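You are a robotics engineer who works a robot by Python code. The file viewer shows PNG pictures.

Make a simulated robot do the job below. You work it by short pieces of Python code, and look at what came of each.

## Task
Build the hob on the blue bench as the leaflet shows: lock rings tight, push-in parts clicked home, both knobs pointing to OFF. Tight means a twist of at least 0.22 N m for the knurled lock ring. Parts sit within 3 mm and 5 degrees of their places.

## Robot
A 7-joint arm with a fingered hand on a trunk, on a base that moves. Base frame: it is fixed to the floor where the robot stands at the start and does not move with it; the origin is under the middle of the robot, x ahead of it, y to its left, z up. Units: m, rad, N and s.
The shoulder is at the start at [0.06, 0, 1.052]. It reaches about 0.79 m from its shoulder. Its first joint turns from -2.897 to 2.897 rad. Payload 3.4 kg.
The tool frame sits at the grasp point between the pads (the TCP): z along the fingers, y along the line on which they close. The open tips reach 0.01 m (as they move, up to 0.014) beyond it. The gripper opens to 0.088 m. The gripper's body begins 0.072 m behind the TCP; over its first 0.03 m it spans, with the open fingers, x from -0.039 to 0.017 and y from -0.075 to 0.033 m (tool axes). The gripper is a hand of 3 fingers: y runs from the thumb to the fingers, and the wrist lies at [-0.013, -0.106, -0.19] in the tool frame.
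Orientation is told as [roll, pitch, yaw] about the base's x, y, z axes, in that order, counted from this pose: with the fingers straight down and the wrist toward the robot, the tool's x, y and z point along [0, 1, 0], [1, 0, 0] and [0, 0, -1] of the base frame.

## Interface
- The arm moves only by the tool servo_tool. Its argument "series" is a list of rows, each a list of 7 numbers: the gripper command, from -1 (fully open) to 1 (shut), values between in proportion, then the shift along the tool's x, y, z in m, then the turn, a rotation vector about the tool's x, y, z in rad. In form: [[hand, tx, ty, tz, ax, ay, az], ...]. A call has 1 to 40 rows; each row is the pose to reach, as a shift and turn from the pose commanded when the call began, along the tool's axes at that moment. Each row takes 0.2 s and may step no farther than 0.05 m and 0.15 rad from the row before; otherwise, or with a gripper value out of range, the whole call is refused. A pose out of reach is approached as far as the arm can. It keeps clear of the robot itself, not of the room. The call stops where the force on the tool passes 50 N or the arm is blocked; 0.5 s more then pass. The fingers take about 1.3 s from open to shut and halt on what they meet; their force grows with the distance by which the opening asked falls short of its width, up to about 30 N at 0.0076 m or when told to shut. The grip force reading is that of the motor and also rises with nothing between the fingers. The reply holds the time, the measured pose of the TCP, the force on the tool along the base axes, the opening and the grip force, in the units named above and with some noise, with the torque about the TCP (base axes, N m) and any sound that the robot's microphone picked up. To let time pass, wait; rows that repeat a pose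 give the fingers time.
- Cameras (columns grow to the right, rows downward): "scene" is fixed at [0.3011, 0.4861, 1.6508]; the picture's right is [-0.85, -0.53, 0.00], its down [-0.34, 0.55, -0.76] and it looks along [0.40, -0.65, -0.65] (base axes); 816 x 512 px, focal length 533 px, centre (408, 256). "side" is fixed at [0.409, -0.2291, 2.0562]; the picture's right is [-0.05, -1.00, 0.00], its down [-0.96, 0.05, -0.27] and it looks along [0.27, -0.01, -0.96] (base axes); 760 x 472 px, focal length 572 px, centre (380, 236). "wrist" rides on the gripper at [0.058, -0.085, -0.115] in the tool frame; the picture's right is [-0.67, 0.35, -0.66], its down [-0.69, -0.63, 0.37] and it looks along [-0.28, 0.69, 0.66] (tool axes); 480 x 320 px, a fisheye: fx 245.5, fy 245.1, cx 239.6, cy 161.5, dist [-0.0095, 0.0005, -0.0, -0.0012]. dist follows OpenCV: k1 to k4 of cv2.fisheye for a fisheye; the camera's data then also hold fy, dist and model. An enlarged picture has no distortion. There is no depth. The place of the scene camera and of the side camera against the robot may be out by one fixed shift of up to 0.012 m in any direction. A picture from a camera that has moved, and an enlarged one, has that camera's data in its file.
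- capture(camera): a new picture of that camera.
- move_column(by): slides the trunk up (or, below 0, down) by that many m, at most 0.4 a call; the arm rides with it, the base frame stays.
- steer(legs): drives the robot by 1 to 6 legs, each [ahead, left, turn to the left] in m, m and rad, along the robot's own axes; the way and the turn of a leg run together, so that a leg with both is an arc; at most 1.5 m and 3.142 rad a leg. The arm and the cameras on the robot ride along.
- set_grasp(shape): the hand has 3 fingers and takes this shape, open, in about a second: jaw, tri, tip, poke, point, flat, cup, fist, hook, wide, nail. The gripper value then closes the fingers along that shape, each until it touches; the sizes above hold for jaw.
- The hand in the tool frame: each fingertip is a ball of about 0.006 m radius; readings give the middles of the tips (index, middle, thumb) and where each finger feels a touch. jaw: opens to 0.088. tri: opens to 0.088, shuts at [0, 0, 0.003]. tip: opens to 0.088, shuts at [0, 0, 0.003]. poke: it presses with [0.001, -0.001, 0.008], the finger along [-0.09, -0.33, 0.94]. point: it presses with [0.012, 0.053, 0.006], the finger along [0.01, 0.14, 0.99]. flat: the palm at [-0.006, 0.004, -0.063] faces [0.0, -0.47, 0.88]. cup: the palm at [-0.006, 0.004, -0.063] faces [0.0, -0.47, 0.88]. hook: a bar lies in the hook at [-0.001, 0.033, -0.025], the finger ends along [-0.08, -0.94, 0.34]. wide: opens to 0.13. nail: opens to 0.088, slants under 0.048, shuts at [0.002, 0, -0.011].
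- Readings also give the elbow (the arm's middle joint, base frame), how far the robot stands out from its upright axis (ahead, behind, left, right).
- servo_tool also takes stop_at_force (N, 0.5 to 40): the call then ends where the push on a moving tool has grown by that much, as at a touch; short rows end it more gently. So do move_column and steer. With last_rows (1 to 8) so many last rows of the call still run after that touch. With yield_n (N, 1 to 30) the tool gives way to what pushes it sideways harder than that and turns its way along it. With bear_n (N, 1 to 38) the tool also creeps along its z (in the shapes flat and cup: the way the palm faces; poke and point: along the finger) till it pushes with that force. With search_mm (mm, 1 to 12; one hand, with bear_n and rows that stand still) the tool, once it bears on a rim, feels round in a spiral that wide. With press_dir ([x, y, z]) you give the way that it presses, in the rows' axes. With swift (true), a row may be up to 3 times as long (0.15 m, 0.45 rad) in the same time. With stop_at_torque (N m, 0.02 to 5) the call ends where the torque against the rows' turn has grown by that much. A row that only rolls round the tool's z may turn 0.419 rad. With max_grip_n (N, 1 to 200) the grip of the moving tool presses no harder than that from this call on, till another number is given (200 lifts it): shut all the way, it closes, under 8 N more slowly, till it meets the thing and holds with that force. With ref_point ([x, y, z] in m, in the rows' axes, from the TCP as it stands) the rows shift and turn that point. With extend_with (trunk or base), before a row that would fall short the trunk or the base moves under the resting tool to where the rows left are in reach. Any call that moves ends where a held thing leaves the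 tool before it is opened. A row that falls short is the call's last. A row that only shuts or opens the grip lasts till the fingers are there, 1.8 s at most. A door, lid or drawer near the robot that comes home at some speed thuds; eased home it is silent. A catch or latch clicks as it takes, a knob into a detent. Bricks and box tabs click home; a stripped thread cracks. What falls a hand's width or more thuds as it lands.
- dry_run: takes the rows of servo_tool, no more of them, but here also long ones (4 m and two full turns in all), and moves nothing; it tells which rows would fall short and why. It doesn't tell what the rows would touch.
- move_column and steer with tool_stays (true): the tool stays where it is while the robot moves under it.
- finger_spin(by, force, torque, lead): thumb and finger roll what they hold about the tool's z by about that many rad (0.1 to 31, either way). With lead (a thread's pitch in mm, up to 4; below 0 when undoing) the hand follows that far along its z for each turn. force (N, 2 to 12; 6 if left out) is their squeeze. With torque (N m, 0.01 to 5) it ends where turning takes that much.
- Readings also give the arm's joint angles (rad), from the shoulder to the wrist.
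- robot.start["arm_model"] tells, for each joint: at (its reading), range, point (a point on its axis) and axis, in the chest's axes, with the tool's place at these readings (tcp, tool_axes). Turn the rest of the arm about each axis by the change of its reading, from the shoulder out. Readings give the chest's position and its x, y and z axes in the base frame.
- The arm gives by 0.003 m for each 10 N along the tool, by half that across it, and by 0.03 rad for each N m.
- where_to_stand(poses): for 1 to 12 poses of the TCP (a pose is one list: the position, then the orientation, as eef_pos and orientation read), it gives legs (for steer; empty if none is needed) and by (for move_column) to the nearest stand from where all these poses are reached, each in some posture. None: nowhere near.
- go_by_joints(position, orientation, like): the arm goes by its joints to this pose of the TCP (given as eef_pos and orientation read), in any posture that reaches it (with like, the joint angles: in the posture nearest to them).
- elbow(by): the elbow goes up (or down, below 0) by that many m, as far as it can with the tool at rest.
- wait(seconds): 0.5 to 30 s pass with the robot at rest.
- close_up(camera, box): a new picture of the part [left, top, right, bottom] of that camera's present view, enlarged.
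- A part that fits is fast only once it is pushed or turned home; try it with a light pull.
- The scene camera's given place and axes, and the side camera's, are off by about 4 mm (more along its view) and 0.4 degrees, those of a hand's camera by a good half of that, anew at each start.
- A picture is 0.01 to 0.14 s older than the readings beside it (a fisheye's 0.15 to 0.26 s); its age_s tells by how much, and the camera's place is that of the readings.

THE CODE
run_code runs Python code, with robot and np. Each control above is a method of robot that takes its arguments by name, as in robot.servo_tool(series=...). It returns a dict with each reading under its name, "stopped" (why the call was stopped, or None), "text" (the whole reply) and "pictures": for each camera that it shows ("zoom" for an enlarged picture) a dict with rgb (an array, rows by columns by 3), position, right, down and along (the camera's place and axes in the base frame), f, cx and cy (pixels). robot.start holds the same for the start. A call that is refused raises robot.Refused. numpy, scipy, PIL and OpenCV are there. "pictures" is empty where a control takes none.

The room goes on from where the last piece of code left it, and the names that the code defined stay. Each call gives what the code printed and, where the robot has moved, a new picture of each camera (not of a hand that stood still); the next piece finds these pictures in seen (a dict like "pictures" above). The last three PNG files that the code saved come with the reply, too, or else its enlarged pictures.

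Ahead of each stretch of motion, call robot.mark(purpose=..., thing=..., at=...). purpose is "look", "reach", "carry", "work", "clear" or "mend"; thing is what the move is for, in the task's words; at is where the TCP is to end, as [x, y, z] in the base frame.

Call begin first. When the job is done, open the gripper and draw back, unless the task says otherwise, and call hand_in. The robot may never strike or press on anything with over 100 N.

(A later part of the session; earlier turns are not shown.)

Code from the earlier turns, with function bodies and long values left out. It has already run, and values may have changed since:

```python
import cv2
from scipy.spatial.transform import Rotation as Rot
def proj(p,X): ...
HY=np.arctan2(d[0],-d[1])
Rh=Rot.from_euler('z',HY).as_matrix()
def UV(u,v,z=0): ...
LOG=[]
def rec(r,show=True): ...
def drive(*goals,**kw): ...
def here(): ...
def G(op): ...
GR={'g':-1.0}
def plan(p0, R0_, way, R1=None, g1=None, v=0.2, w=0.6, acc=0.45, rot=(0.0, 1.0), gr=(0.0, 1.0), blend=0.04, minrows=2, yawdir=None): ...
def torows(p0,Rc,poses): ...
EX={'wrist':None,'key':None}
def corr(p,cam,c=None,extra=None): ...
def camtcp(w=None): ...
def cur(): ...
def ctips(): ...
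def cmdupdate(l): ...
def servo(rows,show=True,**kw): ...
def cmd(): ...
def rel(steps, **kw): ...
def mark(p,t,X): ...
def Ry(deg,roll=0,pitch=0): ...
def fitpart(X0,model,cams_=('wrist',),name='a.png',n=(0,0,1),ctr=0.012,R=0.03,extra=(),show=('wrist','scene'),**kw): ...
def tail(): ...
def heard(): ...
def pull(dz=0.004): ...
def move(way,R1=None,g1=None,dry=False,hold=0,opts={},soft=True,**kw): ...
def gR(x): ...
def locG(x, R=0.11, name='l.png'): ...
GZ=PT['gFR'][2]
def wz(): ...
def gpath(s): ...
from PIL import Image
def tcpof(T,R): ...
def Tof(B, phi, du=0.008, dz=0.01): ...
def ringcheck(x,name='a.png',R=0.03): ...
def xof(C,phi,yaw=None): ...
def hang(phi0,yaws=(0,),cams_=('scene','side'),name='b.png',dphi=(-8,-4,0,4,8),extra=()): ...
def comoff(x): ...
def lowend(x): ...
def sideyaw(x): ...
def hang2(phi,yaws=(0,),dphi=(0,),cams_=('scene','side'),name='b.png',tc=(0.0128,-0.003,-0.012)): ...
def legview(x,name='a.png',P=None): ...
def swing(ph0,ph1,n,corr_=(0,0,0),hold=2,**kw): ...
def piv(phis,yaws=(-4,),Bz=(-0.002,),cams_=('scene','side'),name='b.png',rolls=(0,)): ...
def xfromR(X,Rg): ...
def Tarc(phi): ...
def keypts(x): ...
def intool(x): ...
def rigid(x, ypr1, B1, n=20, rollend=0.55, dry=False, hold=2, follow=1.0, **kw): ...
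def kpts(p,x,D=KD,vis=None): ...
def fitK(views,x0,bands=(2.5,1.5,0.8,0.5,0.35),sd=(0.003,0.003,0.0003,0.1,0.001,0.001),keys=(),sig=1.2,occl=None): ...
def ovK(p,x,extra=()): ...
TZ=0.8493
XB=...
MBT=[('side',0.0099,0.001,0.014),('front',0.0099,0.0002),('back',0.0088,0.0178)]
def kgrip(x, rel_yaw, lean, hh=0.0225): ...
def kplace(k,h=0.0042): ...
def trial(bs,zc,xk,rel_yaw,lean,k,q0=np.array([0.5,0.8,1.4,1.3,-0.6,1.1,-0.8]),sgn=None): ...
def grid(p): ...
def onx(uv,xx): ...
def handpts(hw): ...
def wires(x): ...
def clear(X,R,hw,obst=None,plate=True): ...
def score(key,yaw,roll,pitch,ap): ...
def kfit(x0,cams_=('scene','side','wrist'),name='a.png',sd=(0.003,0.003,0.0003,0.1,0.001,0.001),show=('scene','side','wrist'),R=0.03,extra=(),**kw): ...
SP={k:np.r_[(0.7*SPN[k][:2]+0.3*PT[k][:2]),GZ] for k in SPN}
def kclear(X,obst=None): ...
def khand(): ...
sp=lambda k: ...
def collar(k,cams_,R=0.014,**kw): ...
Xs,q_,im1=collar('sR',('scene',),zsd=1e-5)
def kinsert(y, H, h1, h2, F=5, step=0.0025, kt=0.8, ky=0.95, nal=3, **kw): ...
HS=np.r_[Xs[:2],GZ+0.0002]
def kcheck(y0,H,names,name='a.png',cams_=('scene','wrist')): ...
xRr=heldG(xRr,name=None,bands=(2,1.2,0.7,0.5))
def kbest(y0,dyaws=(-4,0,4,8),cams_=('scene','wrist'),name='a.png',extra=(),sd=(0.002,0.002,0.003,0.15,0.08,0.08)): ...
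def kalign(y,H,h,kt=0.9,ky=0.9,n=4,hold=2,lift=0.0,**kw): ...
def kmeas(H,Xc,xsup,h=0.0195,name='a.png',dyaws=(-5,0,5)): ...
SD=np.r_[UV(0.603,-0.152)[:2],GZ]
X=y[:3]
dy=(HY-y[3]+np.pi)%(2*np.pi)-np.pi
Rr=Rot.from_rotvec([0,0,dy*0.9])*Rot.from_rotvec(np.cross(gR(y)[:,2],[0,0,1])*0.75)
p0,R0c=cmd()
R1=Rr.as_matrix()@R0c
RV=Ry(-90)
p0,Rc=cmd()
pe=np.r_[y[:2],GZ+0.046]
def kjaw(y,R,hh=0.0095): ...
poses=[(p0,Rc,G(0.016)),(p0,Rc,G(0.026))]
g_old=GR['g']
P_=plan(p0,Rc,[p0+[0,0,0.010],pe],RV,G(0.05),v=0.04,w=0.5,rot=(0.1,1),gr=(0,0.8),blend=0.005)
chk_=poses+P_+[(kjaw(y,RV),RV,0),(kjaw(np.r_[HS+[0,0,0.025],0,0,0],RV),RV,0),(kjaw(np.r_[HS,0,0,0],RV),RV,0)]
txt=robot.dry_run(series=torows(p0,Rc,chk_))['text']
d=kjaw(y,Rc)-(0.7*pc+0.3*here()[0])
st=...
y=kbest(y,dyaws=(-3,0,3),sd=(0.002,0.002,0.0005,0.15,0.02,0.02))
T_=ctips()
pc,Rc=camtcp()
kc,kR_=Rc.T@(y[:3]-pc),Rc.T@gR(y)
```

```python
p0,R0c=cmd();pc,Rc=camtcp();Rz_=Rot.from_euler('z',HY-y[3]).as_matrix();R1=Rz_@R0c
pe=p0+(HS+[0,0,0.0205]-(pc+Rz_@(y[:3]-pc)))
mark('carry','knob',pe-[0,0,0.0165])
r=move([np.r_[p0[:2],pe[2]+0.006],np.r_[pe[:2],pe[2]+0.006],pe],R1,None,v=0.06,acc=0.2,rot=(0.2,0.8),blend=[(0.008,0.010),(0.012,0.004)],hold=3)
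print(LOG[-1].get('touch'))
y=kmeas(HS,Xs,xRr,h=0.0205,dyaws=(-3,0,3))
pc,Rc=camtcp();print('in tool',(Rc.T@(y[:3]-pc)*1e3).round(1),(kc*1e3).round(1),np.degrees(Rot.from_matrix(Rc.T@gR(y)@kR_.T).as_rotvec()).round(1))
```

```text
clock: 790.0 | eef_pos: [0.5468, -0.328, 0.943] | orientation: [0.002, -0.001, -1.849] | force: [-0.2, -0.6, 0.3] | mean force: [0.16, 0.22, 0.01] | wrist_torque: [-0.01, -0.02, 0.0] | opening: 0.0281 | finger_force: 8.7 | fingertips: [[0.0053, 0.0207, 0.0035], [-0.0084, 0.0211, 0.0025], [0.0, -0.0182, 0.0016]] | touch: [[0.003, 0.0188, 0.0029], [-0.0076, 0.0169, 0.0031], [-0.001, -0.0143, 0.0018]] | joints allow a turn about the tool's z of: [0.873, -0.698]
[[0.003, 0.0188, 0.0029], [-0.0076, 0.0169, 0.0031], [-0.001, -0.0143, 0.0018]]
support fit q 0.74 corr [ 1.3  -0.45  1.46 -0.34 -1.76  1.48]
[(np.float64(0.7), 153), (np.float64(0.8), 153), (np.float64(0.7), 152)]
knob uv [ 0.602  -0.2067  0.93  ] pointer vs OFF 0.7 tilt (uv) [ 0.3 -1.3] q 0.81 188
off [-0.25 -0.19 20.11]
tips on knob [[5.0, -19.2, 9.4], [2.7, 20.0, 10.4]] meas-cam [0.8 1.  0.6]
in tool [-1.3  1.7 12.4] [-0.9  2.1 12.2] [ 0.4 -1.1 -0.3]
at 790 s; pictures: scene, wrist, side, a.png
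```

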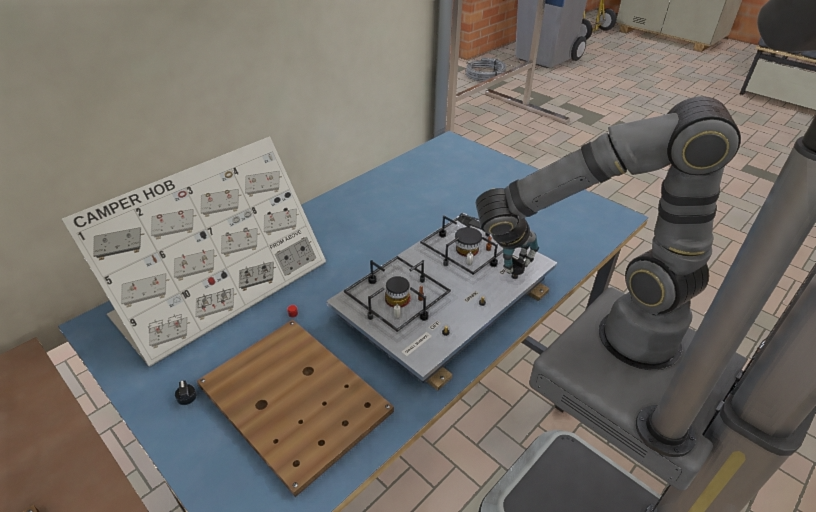

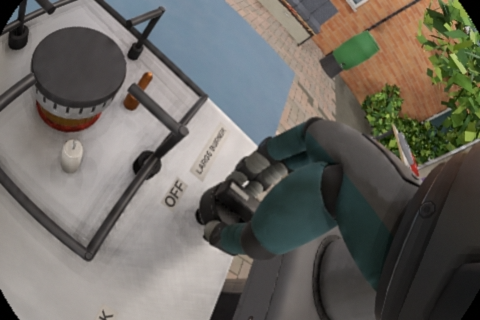

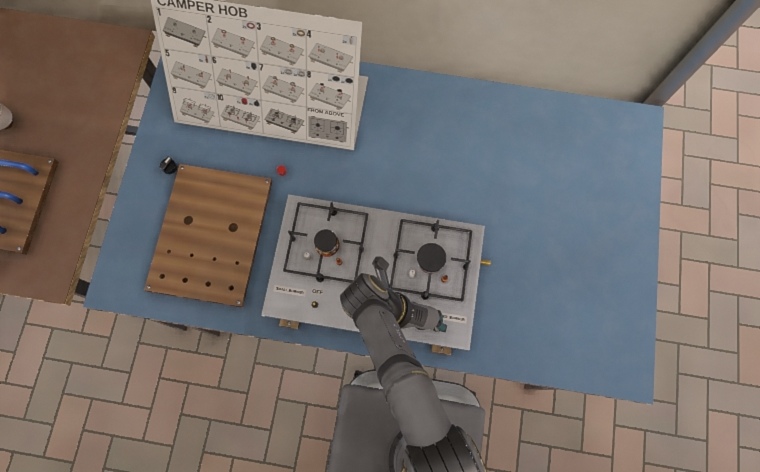

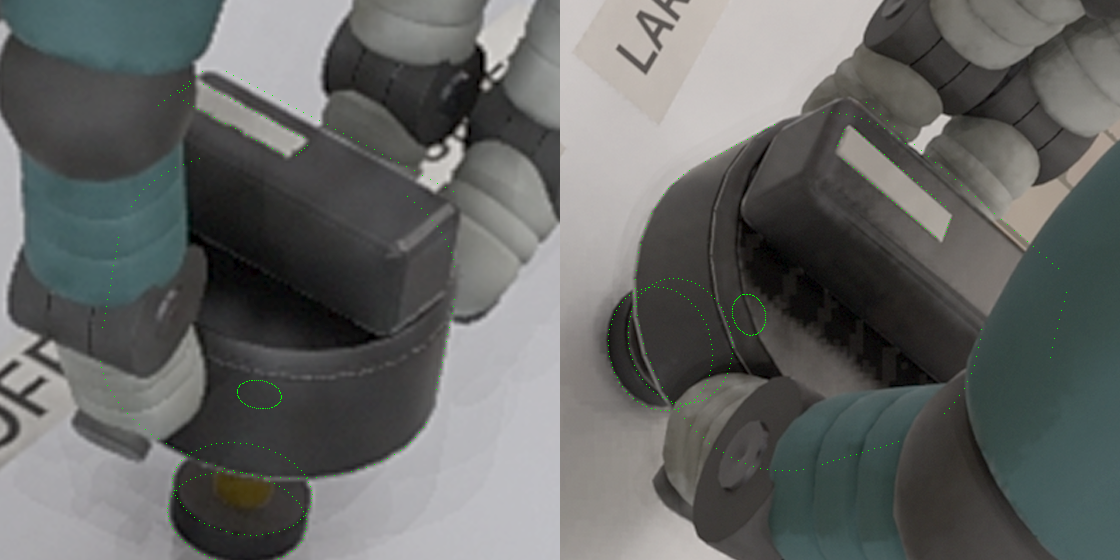

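```python
r=kinsert(y,HS,0.0188,0.0105,F=4,step=0.0014,nal=2,ky=0.8);tail();print(LOG[-1].get('touch'))
pc,Rc=camtcp();h_=(pc+Rc@kc)[2]-GZ
y=kmeas(HS,Xs,xRr,h=h_,dyaws=(-3,0,3))
```

```text
clock: 792.3 | eef_pos: [0.5473, -0.3266, 0.9343] | orientation: [0.002, -0.014, -1.861] | force: [0.7, -1.7, 0.1] | wrist_torque: [-0.05, -0.02, -0.03] | opening: 0.0275 | finger_force: 6.1 | fingertips: [[0.0057, 0.0213, 0.0039], [-0.0087, 0.0213, 0.0042], [0.0, -0.0182, 0.0016]] | touch: [[0.0028, 0.0182, 0.003], [-0.0073, 0.0172, 0.0034], [-0.0011, -0.0133, 0.002]] | joints allow a turn about the tool's z of: [0.698, -0.698]

[[0.0028, 0.0182, 0.003], [-0.0073, 0.0172, 0.0034], [-0.0011, -0.0133, 0.002]]
support fit q 0.7 corr [ 0.9  -1.57  0.43  0.8  -1.86  1.28]
[(np.float64(-1.3), 146), (np.float64(-1.3), 145), (np.float64(-1.3), 145)]
knob uv [ 0.6025 -0.2068  0.9208] pointer vs OFF -1.3 tilt (uv) [-2.6 -0. ] q 0.74 196
off [ 0.27 -0.37 10.92]
tips on knob [[5.7, -19.5, 8.8], [2.2, 20.3, 10.6]] meas-cam [1.  2.1 1. ]
at 792 s; pictures: scene, wrist, side, a.png
```

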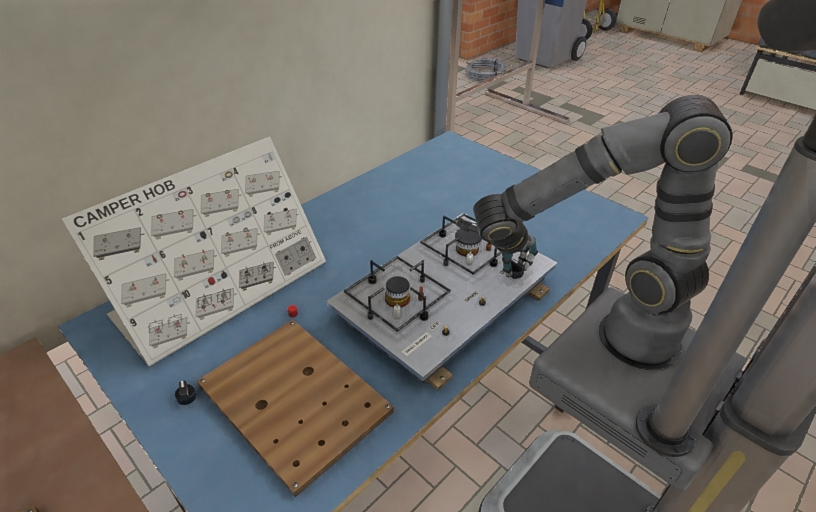

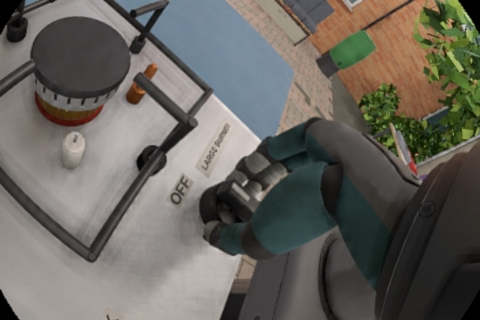

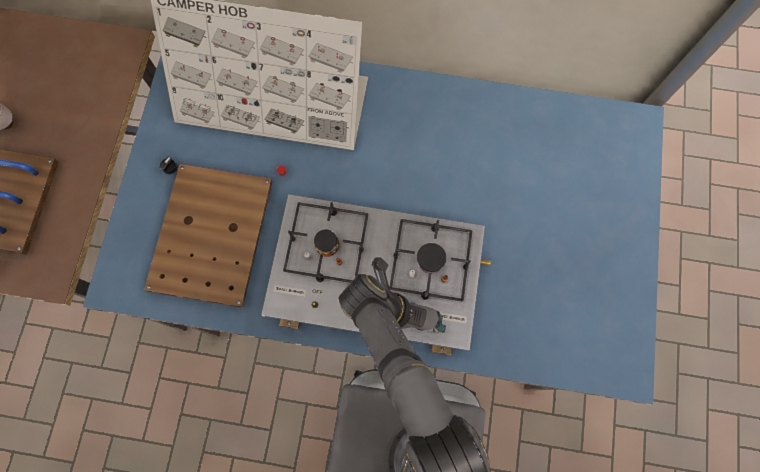

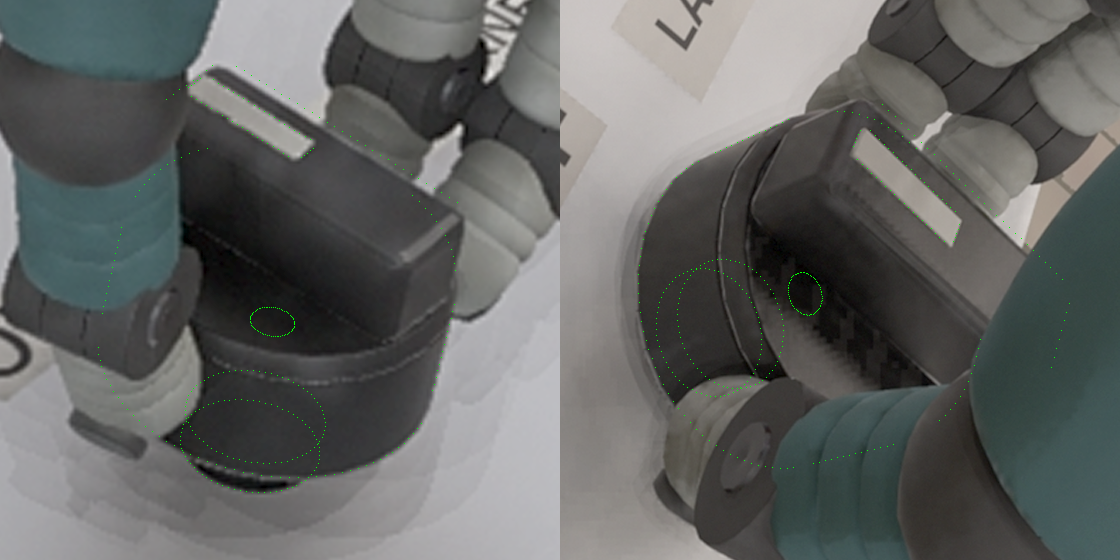

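```python
mark('work','knob',cmd()[0]-[0,0,0.007])
rv=np.cross(gR(y)[:,2],[0,0,1])*0.5;lat=np.array([0.0,-0.0004,0])
r=rel([(lat*a+[0,0,-z],G(0.019),rv*a) for a,z in ((0.4,0.0008),(0.8,0.0018),(1,0.0026),(1,0.003),(1,0.003))],max_grip_n=14,stop_at_force=6);tail()
pc,Rc=camtcp();h_=(pc+Rc@kc)[2]-GZ
y=kmeas(HS,Xs,xRr,h=h_,dyaws=(-3,0,3))
```

```text
clock: 793.4 | eef_pos: [0.5472, -0.329, 0.9316] | orientation: [-0.012, -0.021, -1.86] | force: [-0.9, -0.5, 0.2] | wrist_torque: [0.01, -0.03, 0.01] | opening: 0.0268 | finger_force: 13.9 | fingertips: [[0.0056, 0.0202, 0.0026], [-0.0092, 0.0197, 0.0028], [0.0, -0.0182, 0.0016]] | touch: [[0.0027, 0.0167, 0.0025], [-0.0079, 0.0174, 0.0029], [-0.001, -0.0142, 0.0027]] | joints allow a turn about the tool's z of: [0.698, -0.698]

support fit q 0.71 corr [ 0.79 -0.38  2.   -0.71 -1.84 -0.27]
[(np.float64(-0.7), 158), (np.float64(-0.7), 158), (np.float64(-0.8), 157)]
knob uv [ 0.6023 -0.207   0.9188] pointer vs OFF -0.7 tilt (uv) [-1.  1.] q 0.81 195
off [ 0.04 -0.51  8.93]
tips on knob [[6.1, -19.0, 9.6], [3.0, 19.7, 10.6]] meas-cam [0.7 0.3 0.5]
at 793 s; pictures: scene, wrist, side, a.png
```

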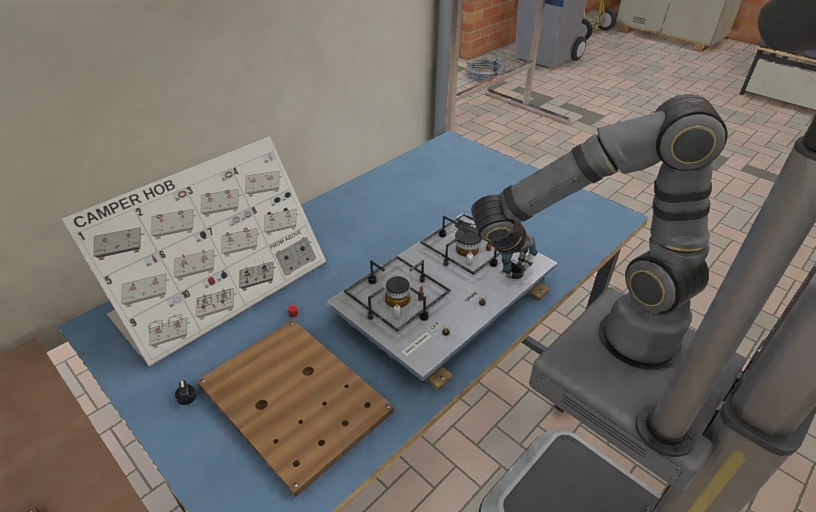

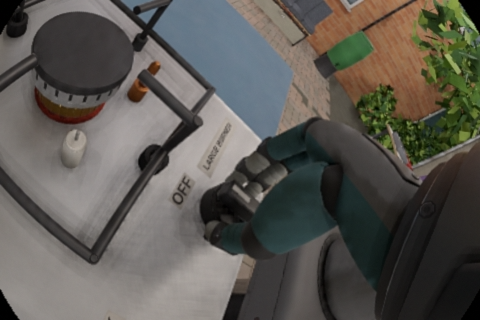

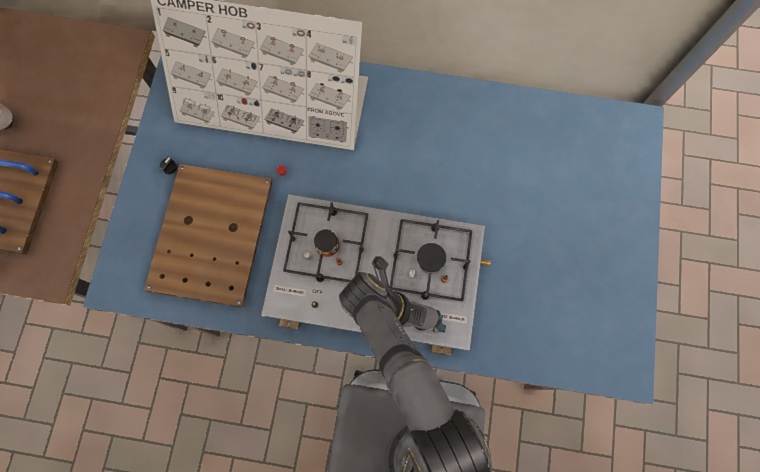

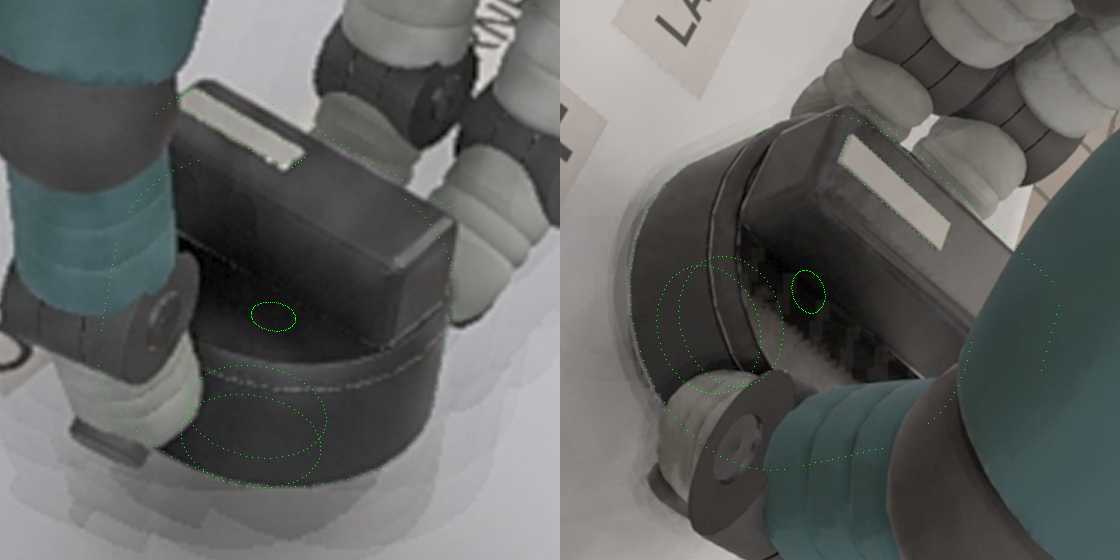

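```python
r=rel([((0,0,-z),None) for z in (0.0015,0.003,0.0042,0.0054,0.0064,0.0074,0.0084,0.0094)],stop_at_force=10);tail()
sn=heard()
y=kmeas(HS,Xs,xRr,h=0.0045,dyaws=(-3,0,3))
```

```text
clock: 795.4 | eef_pos: [0.5478, -0.3281, 0.9251] | orientation: [-0.012, -0.021, -1.858] | force: [1.0, -2.8, 9.3] | wrist_torque: [0.01, 0.02, -0.04] | opening: 0.0273 | finger_force: 14.1 | fingertips: [[0.0056, 0.0202, 0.0026], [-0.0092, 0.0197, 0.0028], [0.0, -0.0182, 0.0016]] | touch: [[0.0034, 0.0183, 0.0031], [-0.0081, 0.0167, 0.0027], [-0.0007, -0.014, 0.0025]] | joints allow a turn about the tool's z of: [0.698, -0.698] | heard: snap
heard: snap
support fit q 0.71 corr [ 0.81 -0.46  1.09 -0.94 -0.68 -0.02]
[(np.float64(-0.2), 156), (np.float64(-0.1), 154), (np.float64(-0.2), 152)]
knob uv [ 0.6024 -0.2071  0.9133] pointer vs OFF -0.2 tilt (uv) [-0.4 -0.4] q 0.82 191
off [ 0.21 -0.57  3.49]
tips on knob [[6.0, -18.6, 9.0], [3.1, 20.1, 9.1]] meas-cam [0.8 1.2 0.5]
at 795 s; pictures: scene, wrist, side, a.png
```

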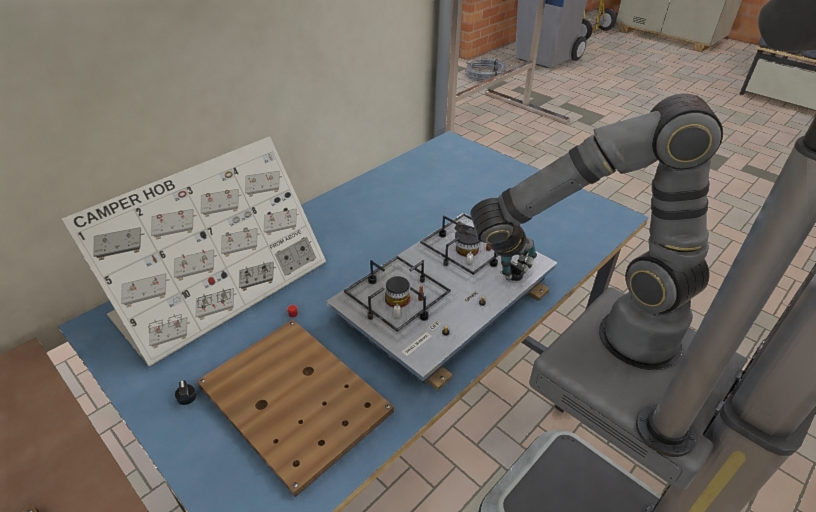

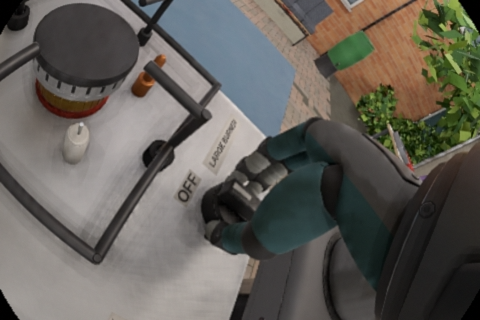

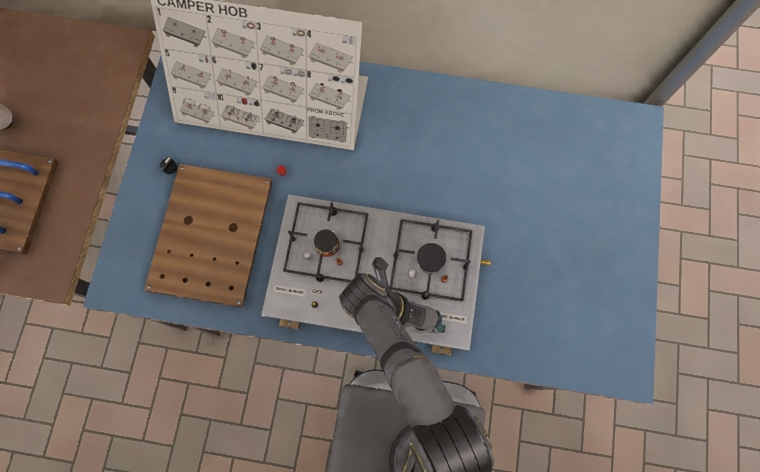

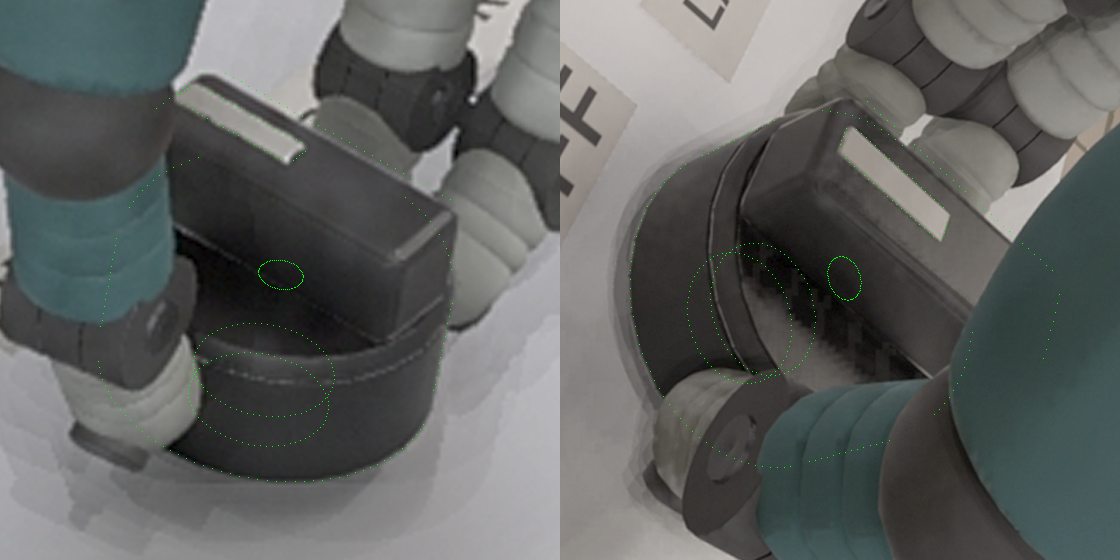

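```python
r=pull(0.0056)
if r['mean force'][2]>-1.5: r=pull(0.0012)
y=kmeas(HS,Xs,xRr,h=0.0040,dyaws=(0,),name=None)
ps_=corr(seen['side'],'side')
b=corr(robot.close_up(camera='side',box=[140,140,310,246])['pictures']['zoom'],'side')
P=[UV(u,v,0.8656) for u in np.arange(0.80,0.921,0.02) for v in np.arange(0.12,0.44,0.02)]
im=b['rgb'].copy()
for X in P:
    u,v=proj(b,X)[0];cv2.circle(im,(int(round(u)),int(round(v))),1,(0,255,0),-1)
Image.fromarray(im).save('a.png')
```

```text
clock: 796.3 | eef_pos: [0.5461, -0.3281, 0.9261] | orientation: [-0.012, -0.02, -1.858] | force: [2.8, -2.2, 0.5] | mean force: [2.55, -1.77, 0.04] | wrist_torque: [0.1, -0.01, 0.0] | opening: 0.0273 | finger_force: 14.0 | fingertips: [[0.0056, 0.0202, 0.0026], [-0.0092, 0.0197, 0.0028], [0.0, -0.0182, 0.0016]] | touch: [[0.003, 0.0185, 0.0031], [-0.0082, 0.0168, 0.0034], [-0.0008, -0.0141, 0.0012]] | joints allow a turn about the tool's z of: [0.698, -0.698]

rose 1.0 mm
clock: 797.2 | eef_pos: [0.5465, -0.3282, 0.9266] | orientation: [-0.014, -0.017, -1.86] | force: [0.2, 0.1, -4.0] | mean force: [0.38, -0.77, -3.62] | wrist_torque: [0.08, -0.01, 0.0] | opening: 0.0269 | finger_force: 13.9 | fingertips: [[0.0056, 0.0202, 0.0026], [-0.0092, 0.0197, 0.0028], [0.0, -0.0182, 0.0016]] | touch: [[0.0034, 0.017, 0.0036], [-0.0078, 0.0174, 0.0029], [-0.0017, -0.0139, 0.0015]] | joints allow a turn about the tool's z of: [0.698, -0.698]

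rose 0.5 mm
support fit q 0.71 corr [ 0.82 -0.93  0.91 -1.41 -1.46  1.04]
[(np.float64(-0.3), 143)]
knob uv [ 0.6025 -0.2072  0.9133] pointer vs OFF -0.3 tilt (uv) [-0.2 -0.2] q 0.73 196
off [ 0.25 -0.69  3.43]
tips on knob [[6.0, -18.8, 10.2], [3.1, 19.9, 10.5]] meas-cam [-0.4  1.1  0.8]
at 797 s; pictures: scene, wrist, side, a.png
```

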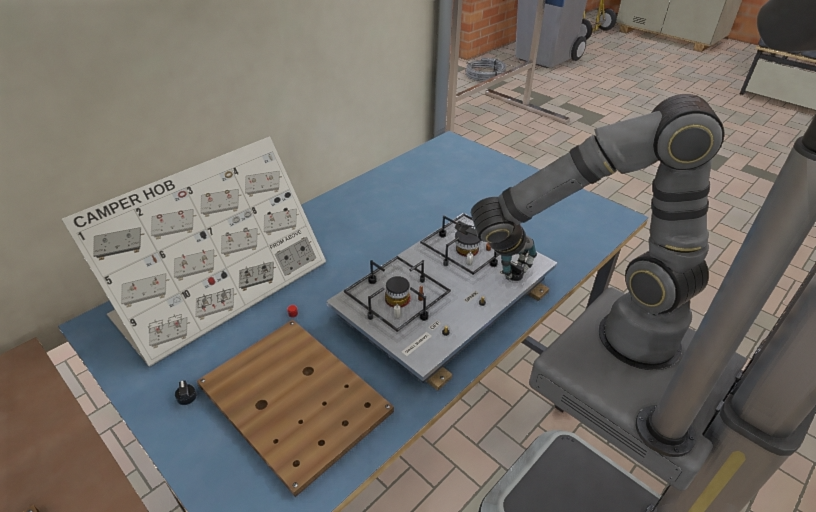

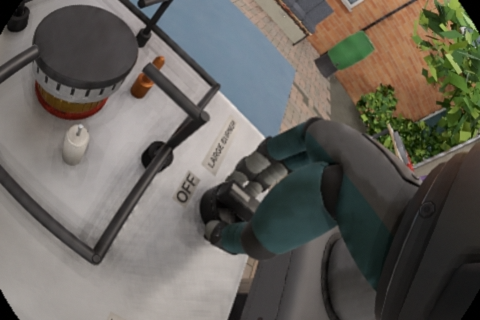

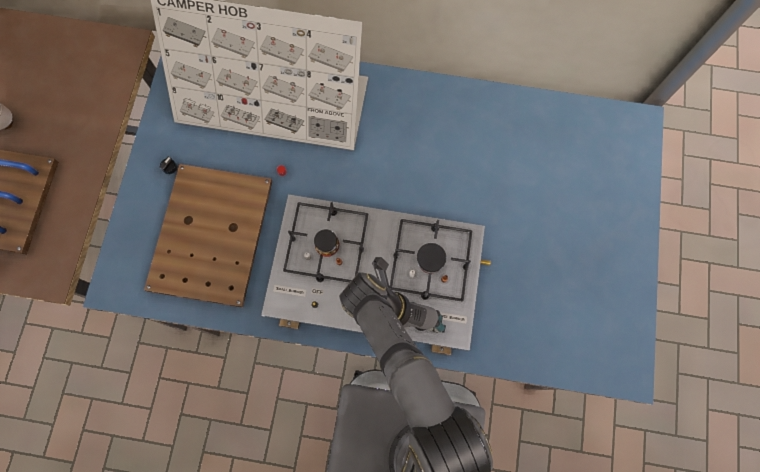

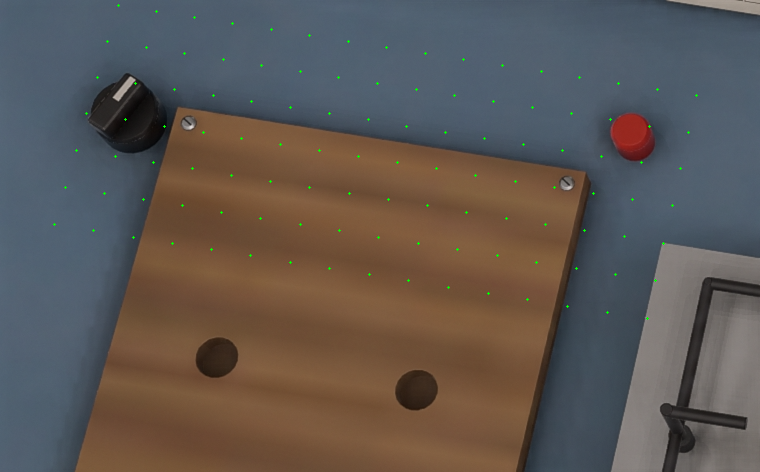

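```python
xKRfin=y.copy()
p0,Rc=cmd();pa=p0-[0,0,0.001];pe=pa+[0,0,0.058]
mark('clear','knob',pe)
poses=[(pa,Rc,G(0.036)),(pa,Rc,G(0.046))];GR['g']=G(0.046)
poses+=plan(pa,Rc,[pe],None,None,v=0.09)
r=servo(torows(p0,Rc,poses));tail()
EX['key']=None;locG(xRr,name=None);y=kbest(xKRfin,dyaws=(0,),cams_=('scene','wrist'));print('off',np.round(Rh.T@(y[:3]-HS)*1e3,2))
RB=Ry(40);XBg=XB*[1,1,0]+[0,0,TZ+0.0105]-RB@np.array([-0.0012,0.0005,0.003])
mark('reach','button',XBg)
drive((0.245,0.17));LOG[-1]['reset']=True;cmdupdate(LOG[-1]);print(LOG[-1]['joint angles'],LOG[-1]['chest position'])
```

```text
clock: 799.9 | eef_pos: [0.5479, -0.3282, 0.9857] | orientation: [-0.012, -0.018, -1.861] | force: [0.6, -0.3, -0.4] | wrist_torque: [-0.01, -0.01, 0.02] | opening: 0.0442 | finger_force: 0.2 | fingertips: [[0.0047, 0.0293, 0.0031], [-0.0101, 0.0288, 0.0043], [-0.0009, -0.0296, 0.003]] | joints allow a turn about the tool's z of: [0.873, -1.047]

support fit q 0.7 corr [-0.21  0.02  2.11 -1.84 -1.23  0.78]
[(np.float64(-1.9), 160)]
knob uv [ 0.6025 -0.2069  0.9135] pointer vs OFF -1.9 tilt (uv) [-0.2  0.2] q 0.54 297
off [ 0.25 -0.4   3.68]
clock: 802.6 | eef_pos: [0.5954, 0.0963, 0.9838] | orientation: [-0.012, -0.018, -1.861] | force: [-0.6, -0.3, 0.4] | wrist_torque: [-0.01, 0.02, 0.02] | opening: 0.0442 | finger_force: 0.0 | fingertips: [[0.0047, 0.0293, 0.0031], [-0.0101, 0.0288, 0.0043], [-0.0009, -0.0296, 0.003]]
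base uv [0.2432 0.167 ] heading off 0.002524724538258749
[0.211, -0.08, 0.757, 2.168, -0.473, 1.468, 2.33] [0.2742, 0.1107, 1.0404]
at 803 s; pictures: scene, wrist, side, a.png
```

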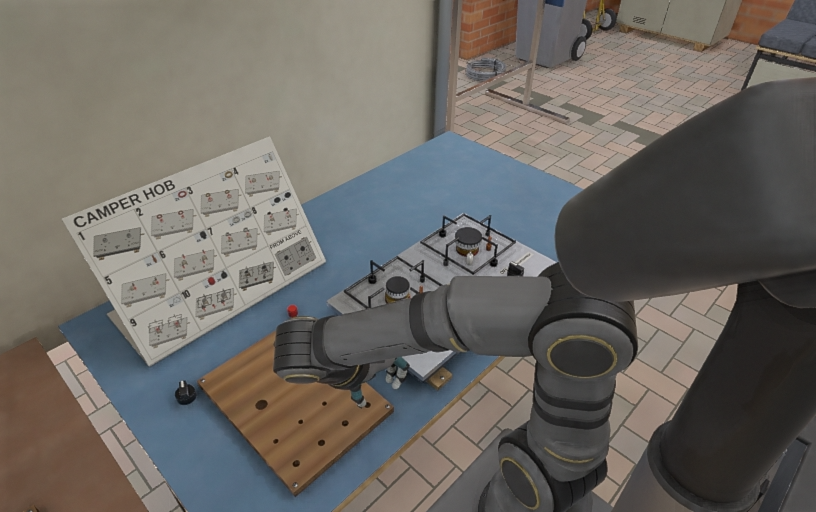

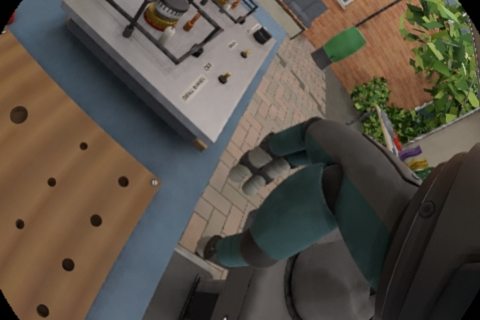

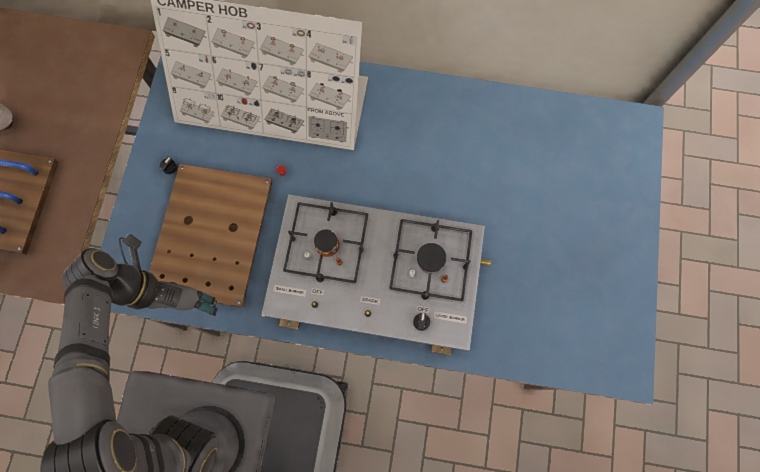

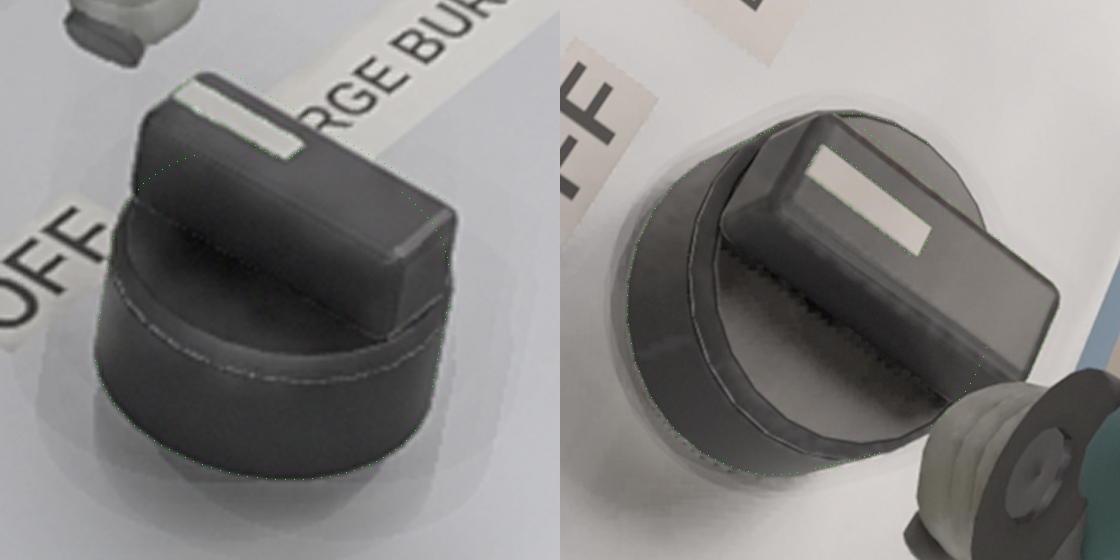

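```python
EX['key']=None
yk=kbest(xKRfin,dyaws=(0,),cams_=('side',),sd=(0.001,0.001,0.0003,0.15,0.003,0.003),name='b.png')
XB,nB=fitpart(np.r_[XB[:2],TZ],MBT,cams_=('scene','side'),show=(),name=None,ctr=0.009,R=0.02,zsd=0.0005,tsd=0.001,bands=(1.5,0.8,0.5,0.35))
XBg=XB*[1,1,0]+[0,0,TZ+0.0105]-RB@np.array([-0.0012,0.0005,0.003])
p0,Rc=cmd();Xh=XBg+[0,0,0.022]
way=[np.r_[UV(0.88,0.165)[:2],0.965],Xh];kw_=dict(v=0.16,acc=0.3,w=0.72,rot=(0.06,0.84),gr=(0.1,0.7),yawdir=1,blend=[(0.07,0.04)])
P_=plan(p0,Rc,way,RB,G(0.034),**kw_);print(len(P_),[int(clear(p,R,28,plate=False)*1e3) for p,R,g in P_])
Xp=SP['sM']+(XBg-XB*[1,1,0]-[0,0,TZ])
seq=P_+[(XBg,RB,0),(XBg+[0,0,0.14],RB,0),(Xp+[0,0,0.09],RB,0),(Xp,RB,0)]
txt=robot.dry_run(series=torows(p0,Rc,seq))['text'];print(txt.split('\nfingertips')[0],int(clear(XBg,RB,22,plate=False)*1e3))
if 'every row is in reach' in txt:
    r=move(way,RB,G(0.034),hold=2,**kw_)
    EX['key']=None;T_=ctips()
    Xw,_=fitpart(XB,MBT,cams_=('wrist',),show=('wrist','scene'),name='a.png',ctr=0.012,R=0.03,zsd=0.0002,tsd=0.001,bands=(3,1.5,0.8,0.5,0.35))
    print('wrist-map',np.round(Rh.T@(Xw-XB)*1e3,1),'cam-want',np.round(Rh.T@(camtcp()[0]-Xh)*1e3,1),'meas-want',np.round(Rh.T@(here()[0]-Xh)*1e3,1))
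```

```text
[(np.float64(-0.7), 122)]
knob uv [ 0.6022 -0.2067  0.9135] pointer vs OFF -0.7 tilt (uv) [ 0.3 -0. ] q 0.73 168
part [ 0.9067 -0.0456  0.8494] tilt [-0.02 -0.01] q 0.52
28 [146, 140, 129, 118, 109, 102, 99, 97, 93, 88, 87, 87, 90, 96, 97, 95, 92, 86, 80, 75, 73, 73, 72, 70, 68, 66, 65, 63]
every row is in reach 47
clock: 809.4 | eef_pos: [0.9062, -0.0443, 0.8853] | orientation: [0.0, 0.001, 0.482] | force: [0.0, -0.4, 0.5] | mean force: [-0.07, 0.49, 0.28] | wrist_torque: [0.0, 0.01, 0.02] | opening: 0.0338 | finger_force: 0.1 | fingertips: [[0.0046, 0.0222, 0.0037], [-0.0091, 0.0232, 0.004], [0.0008, -0.0245, 0.0012]] | joints allow a turn about the tool's z of: [2.094, -0.349]
part [ 0.9065 -0.0465  0.8499] tilt [ 0.   -0.01] q 0.72
wrist-map [-0.1 -0.9  0.5] cam-want [ 0.2 -0.3  1.3] meas-want [0.4 0.6 0.5]
at 809 s; pictures: scene, wrist, side, b.png, a.png
```

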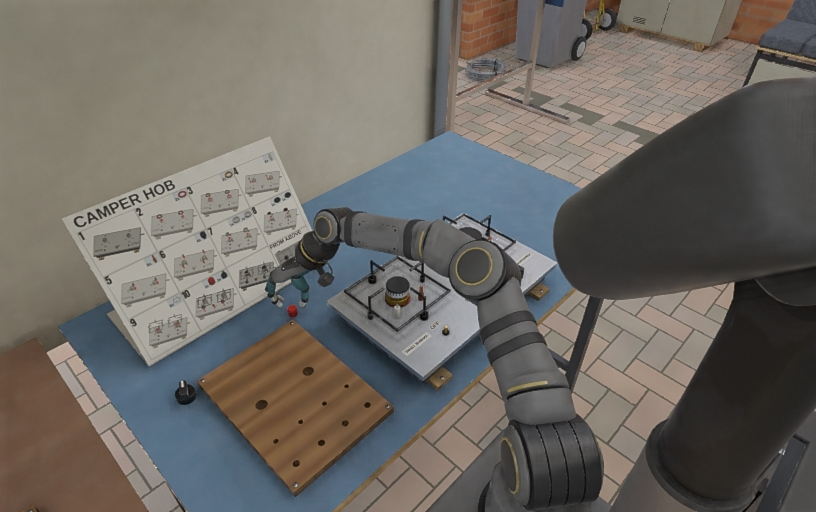

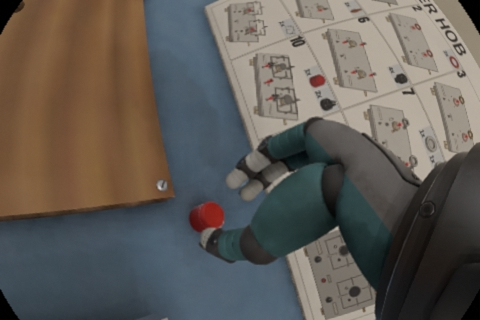

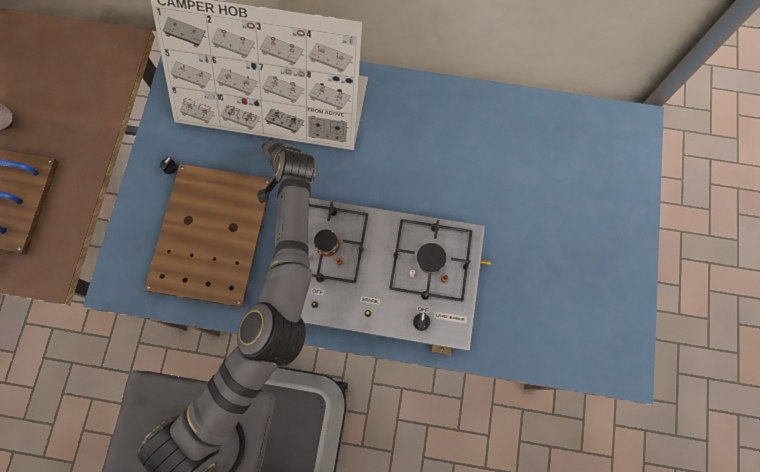

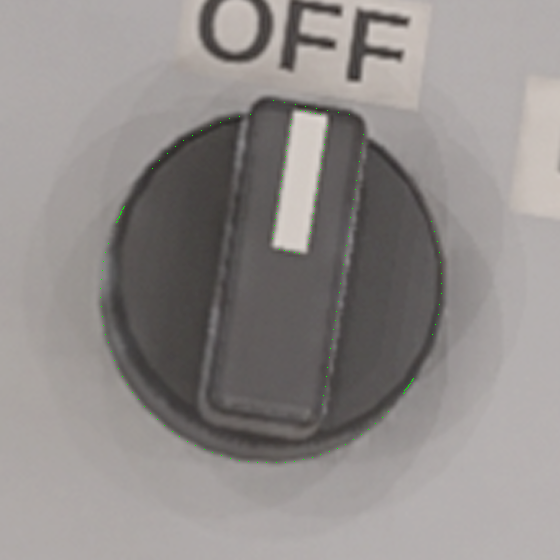

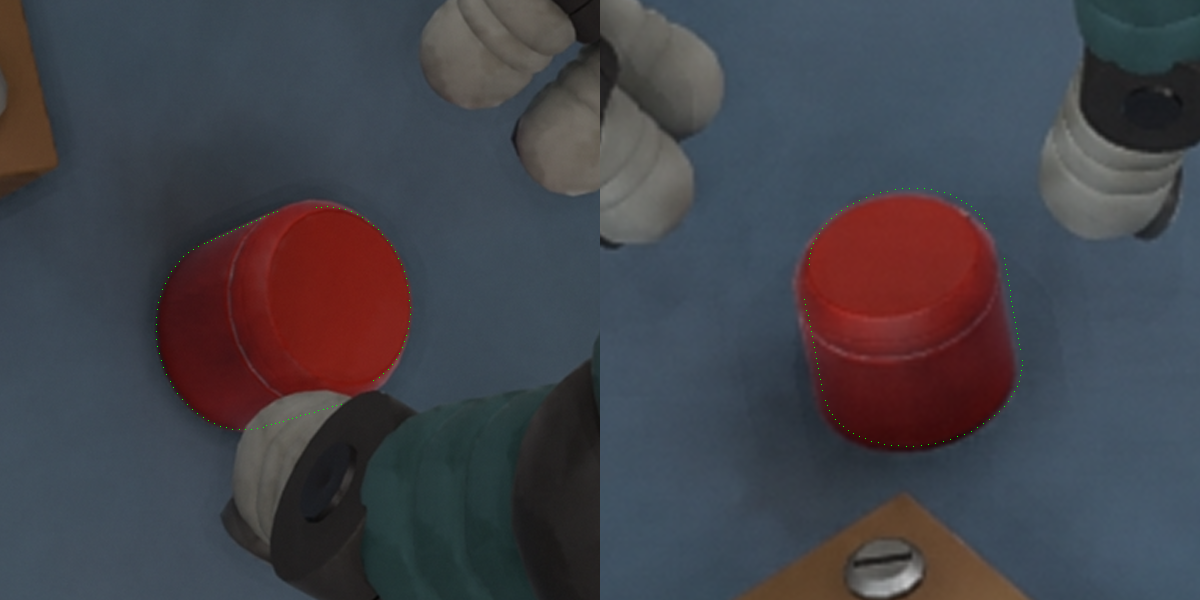

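```python
pc,Rc=camtcp();d=(Xw+[0,0,0.0090]-Rc@np.array([-0.0014,0.0005,0.003]))-pc;print(np.round(Rh.T@d*1e3,1))
st=[(d*[a,a,b],G(o)) for a,b,o in ((0.5,0.2,0.034),(0.9,0.5,0.030),(1,0.8,0.030),(1,0.96,0.030),(1,1,0.025),(1,1,0.021),(1,1,0.008),(1,1,0.008))]
r=rel(st,max_grip_n=13);print(LOG[-1].get('touch'))
EX['key']=None
MBT2=[('side',0.0099,0.001,0.012),('front',0.0099,0.0002),('all',0.0077,0.0183)]
Xw,nw=fitpart(Xw,MBT,cams_=('wrist',),show=('wrist','scene'),name='a.png',ctr=0.012,R=0.025,zsd=0.0005,tsd=0.02,bands=(3,1.5,0.8,0.5,0.35))
pc,Rc=camtcp();bc=Rc.T@(Xw-pc);print(bc.round(4),np.round((ctips()-Xw)@Rc*1e3,1))
```

```text
[ -0.4  -0.5 -24.2]
clock: 812.1 | eef_pos: [0.9065, -0.0457, 0.8605] | orientation: [0.0, 0.001, 0.482] | force: [-0.3, -0.5, 0.0] | mean force: [0.15, -0.15, 0.17] | wrist_torque: [-0.01, -0.04, -0.02] | opening: 0.0154 | finger_force: 12.6 | fingertips: [[0.0053, 0.0129, 0.0028], [-0.0105, 0.0124, 0.0013], [0.0, -0.0113, 0.0016]] | touch: [[0.0039, 0.0106, 0.0033], [-0.0071, 0.0076, 0.0017], [0.0004, -0.0075, 0.0019]] | joints allow a turn about the tool's z of: [2.094, -0.349]
[[0.0039, 0.0106, 0.0033], [-0.0071, 0.0076, 0.0017], [0.0004, -0.0075, 0.0019]]
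part [ 0.908  -0.0451  0.8503] tilt [-0.63 -0.75] q 0.8
[-0.0008  0.0016  0.011 ] [[  6.1  11.3  -8.2]
 [ -9.7  10.8  -9.7]
 [  0.8 -12.9  -9.4]]
at 812 s; pictures: scene, wrist, side, a.png
```

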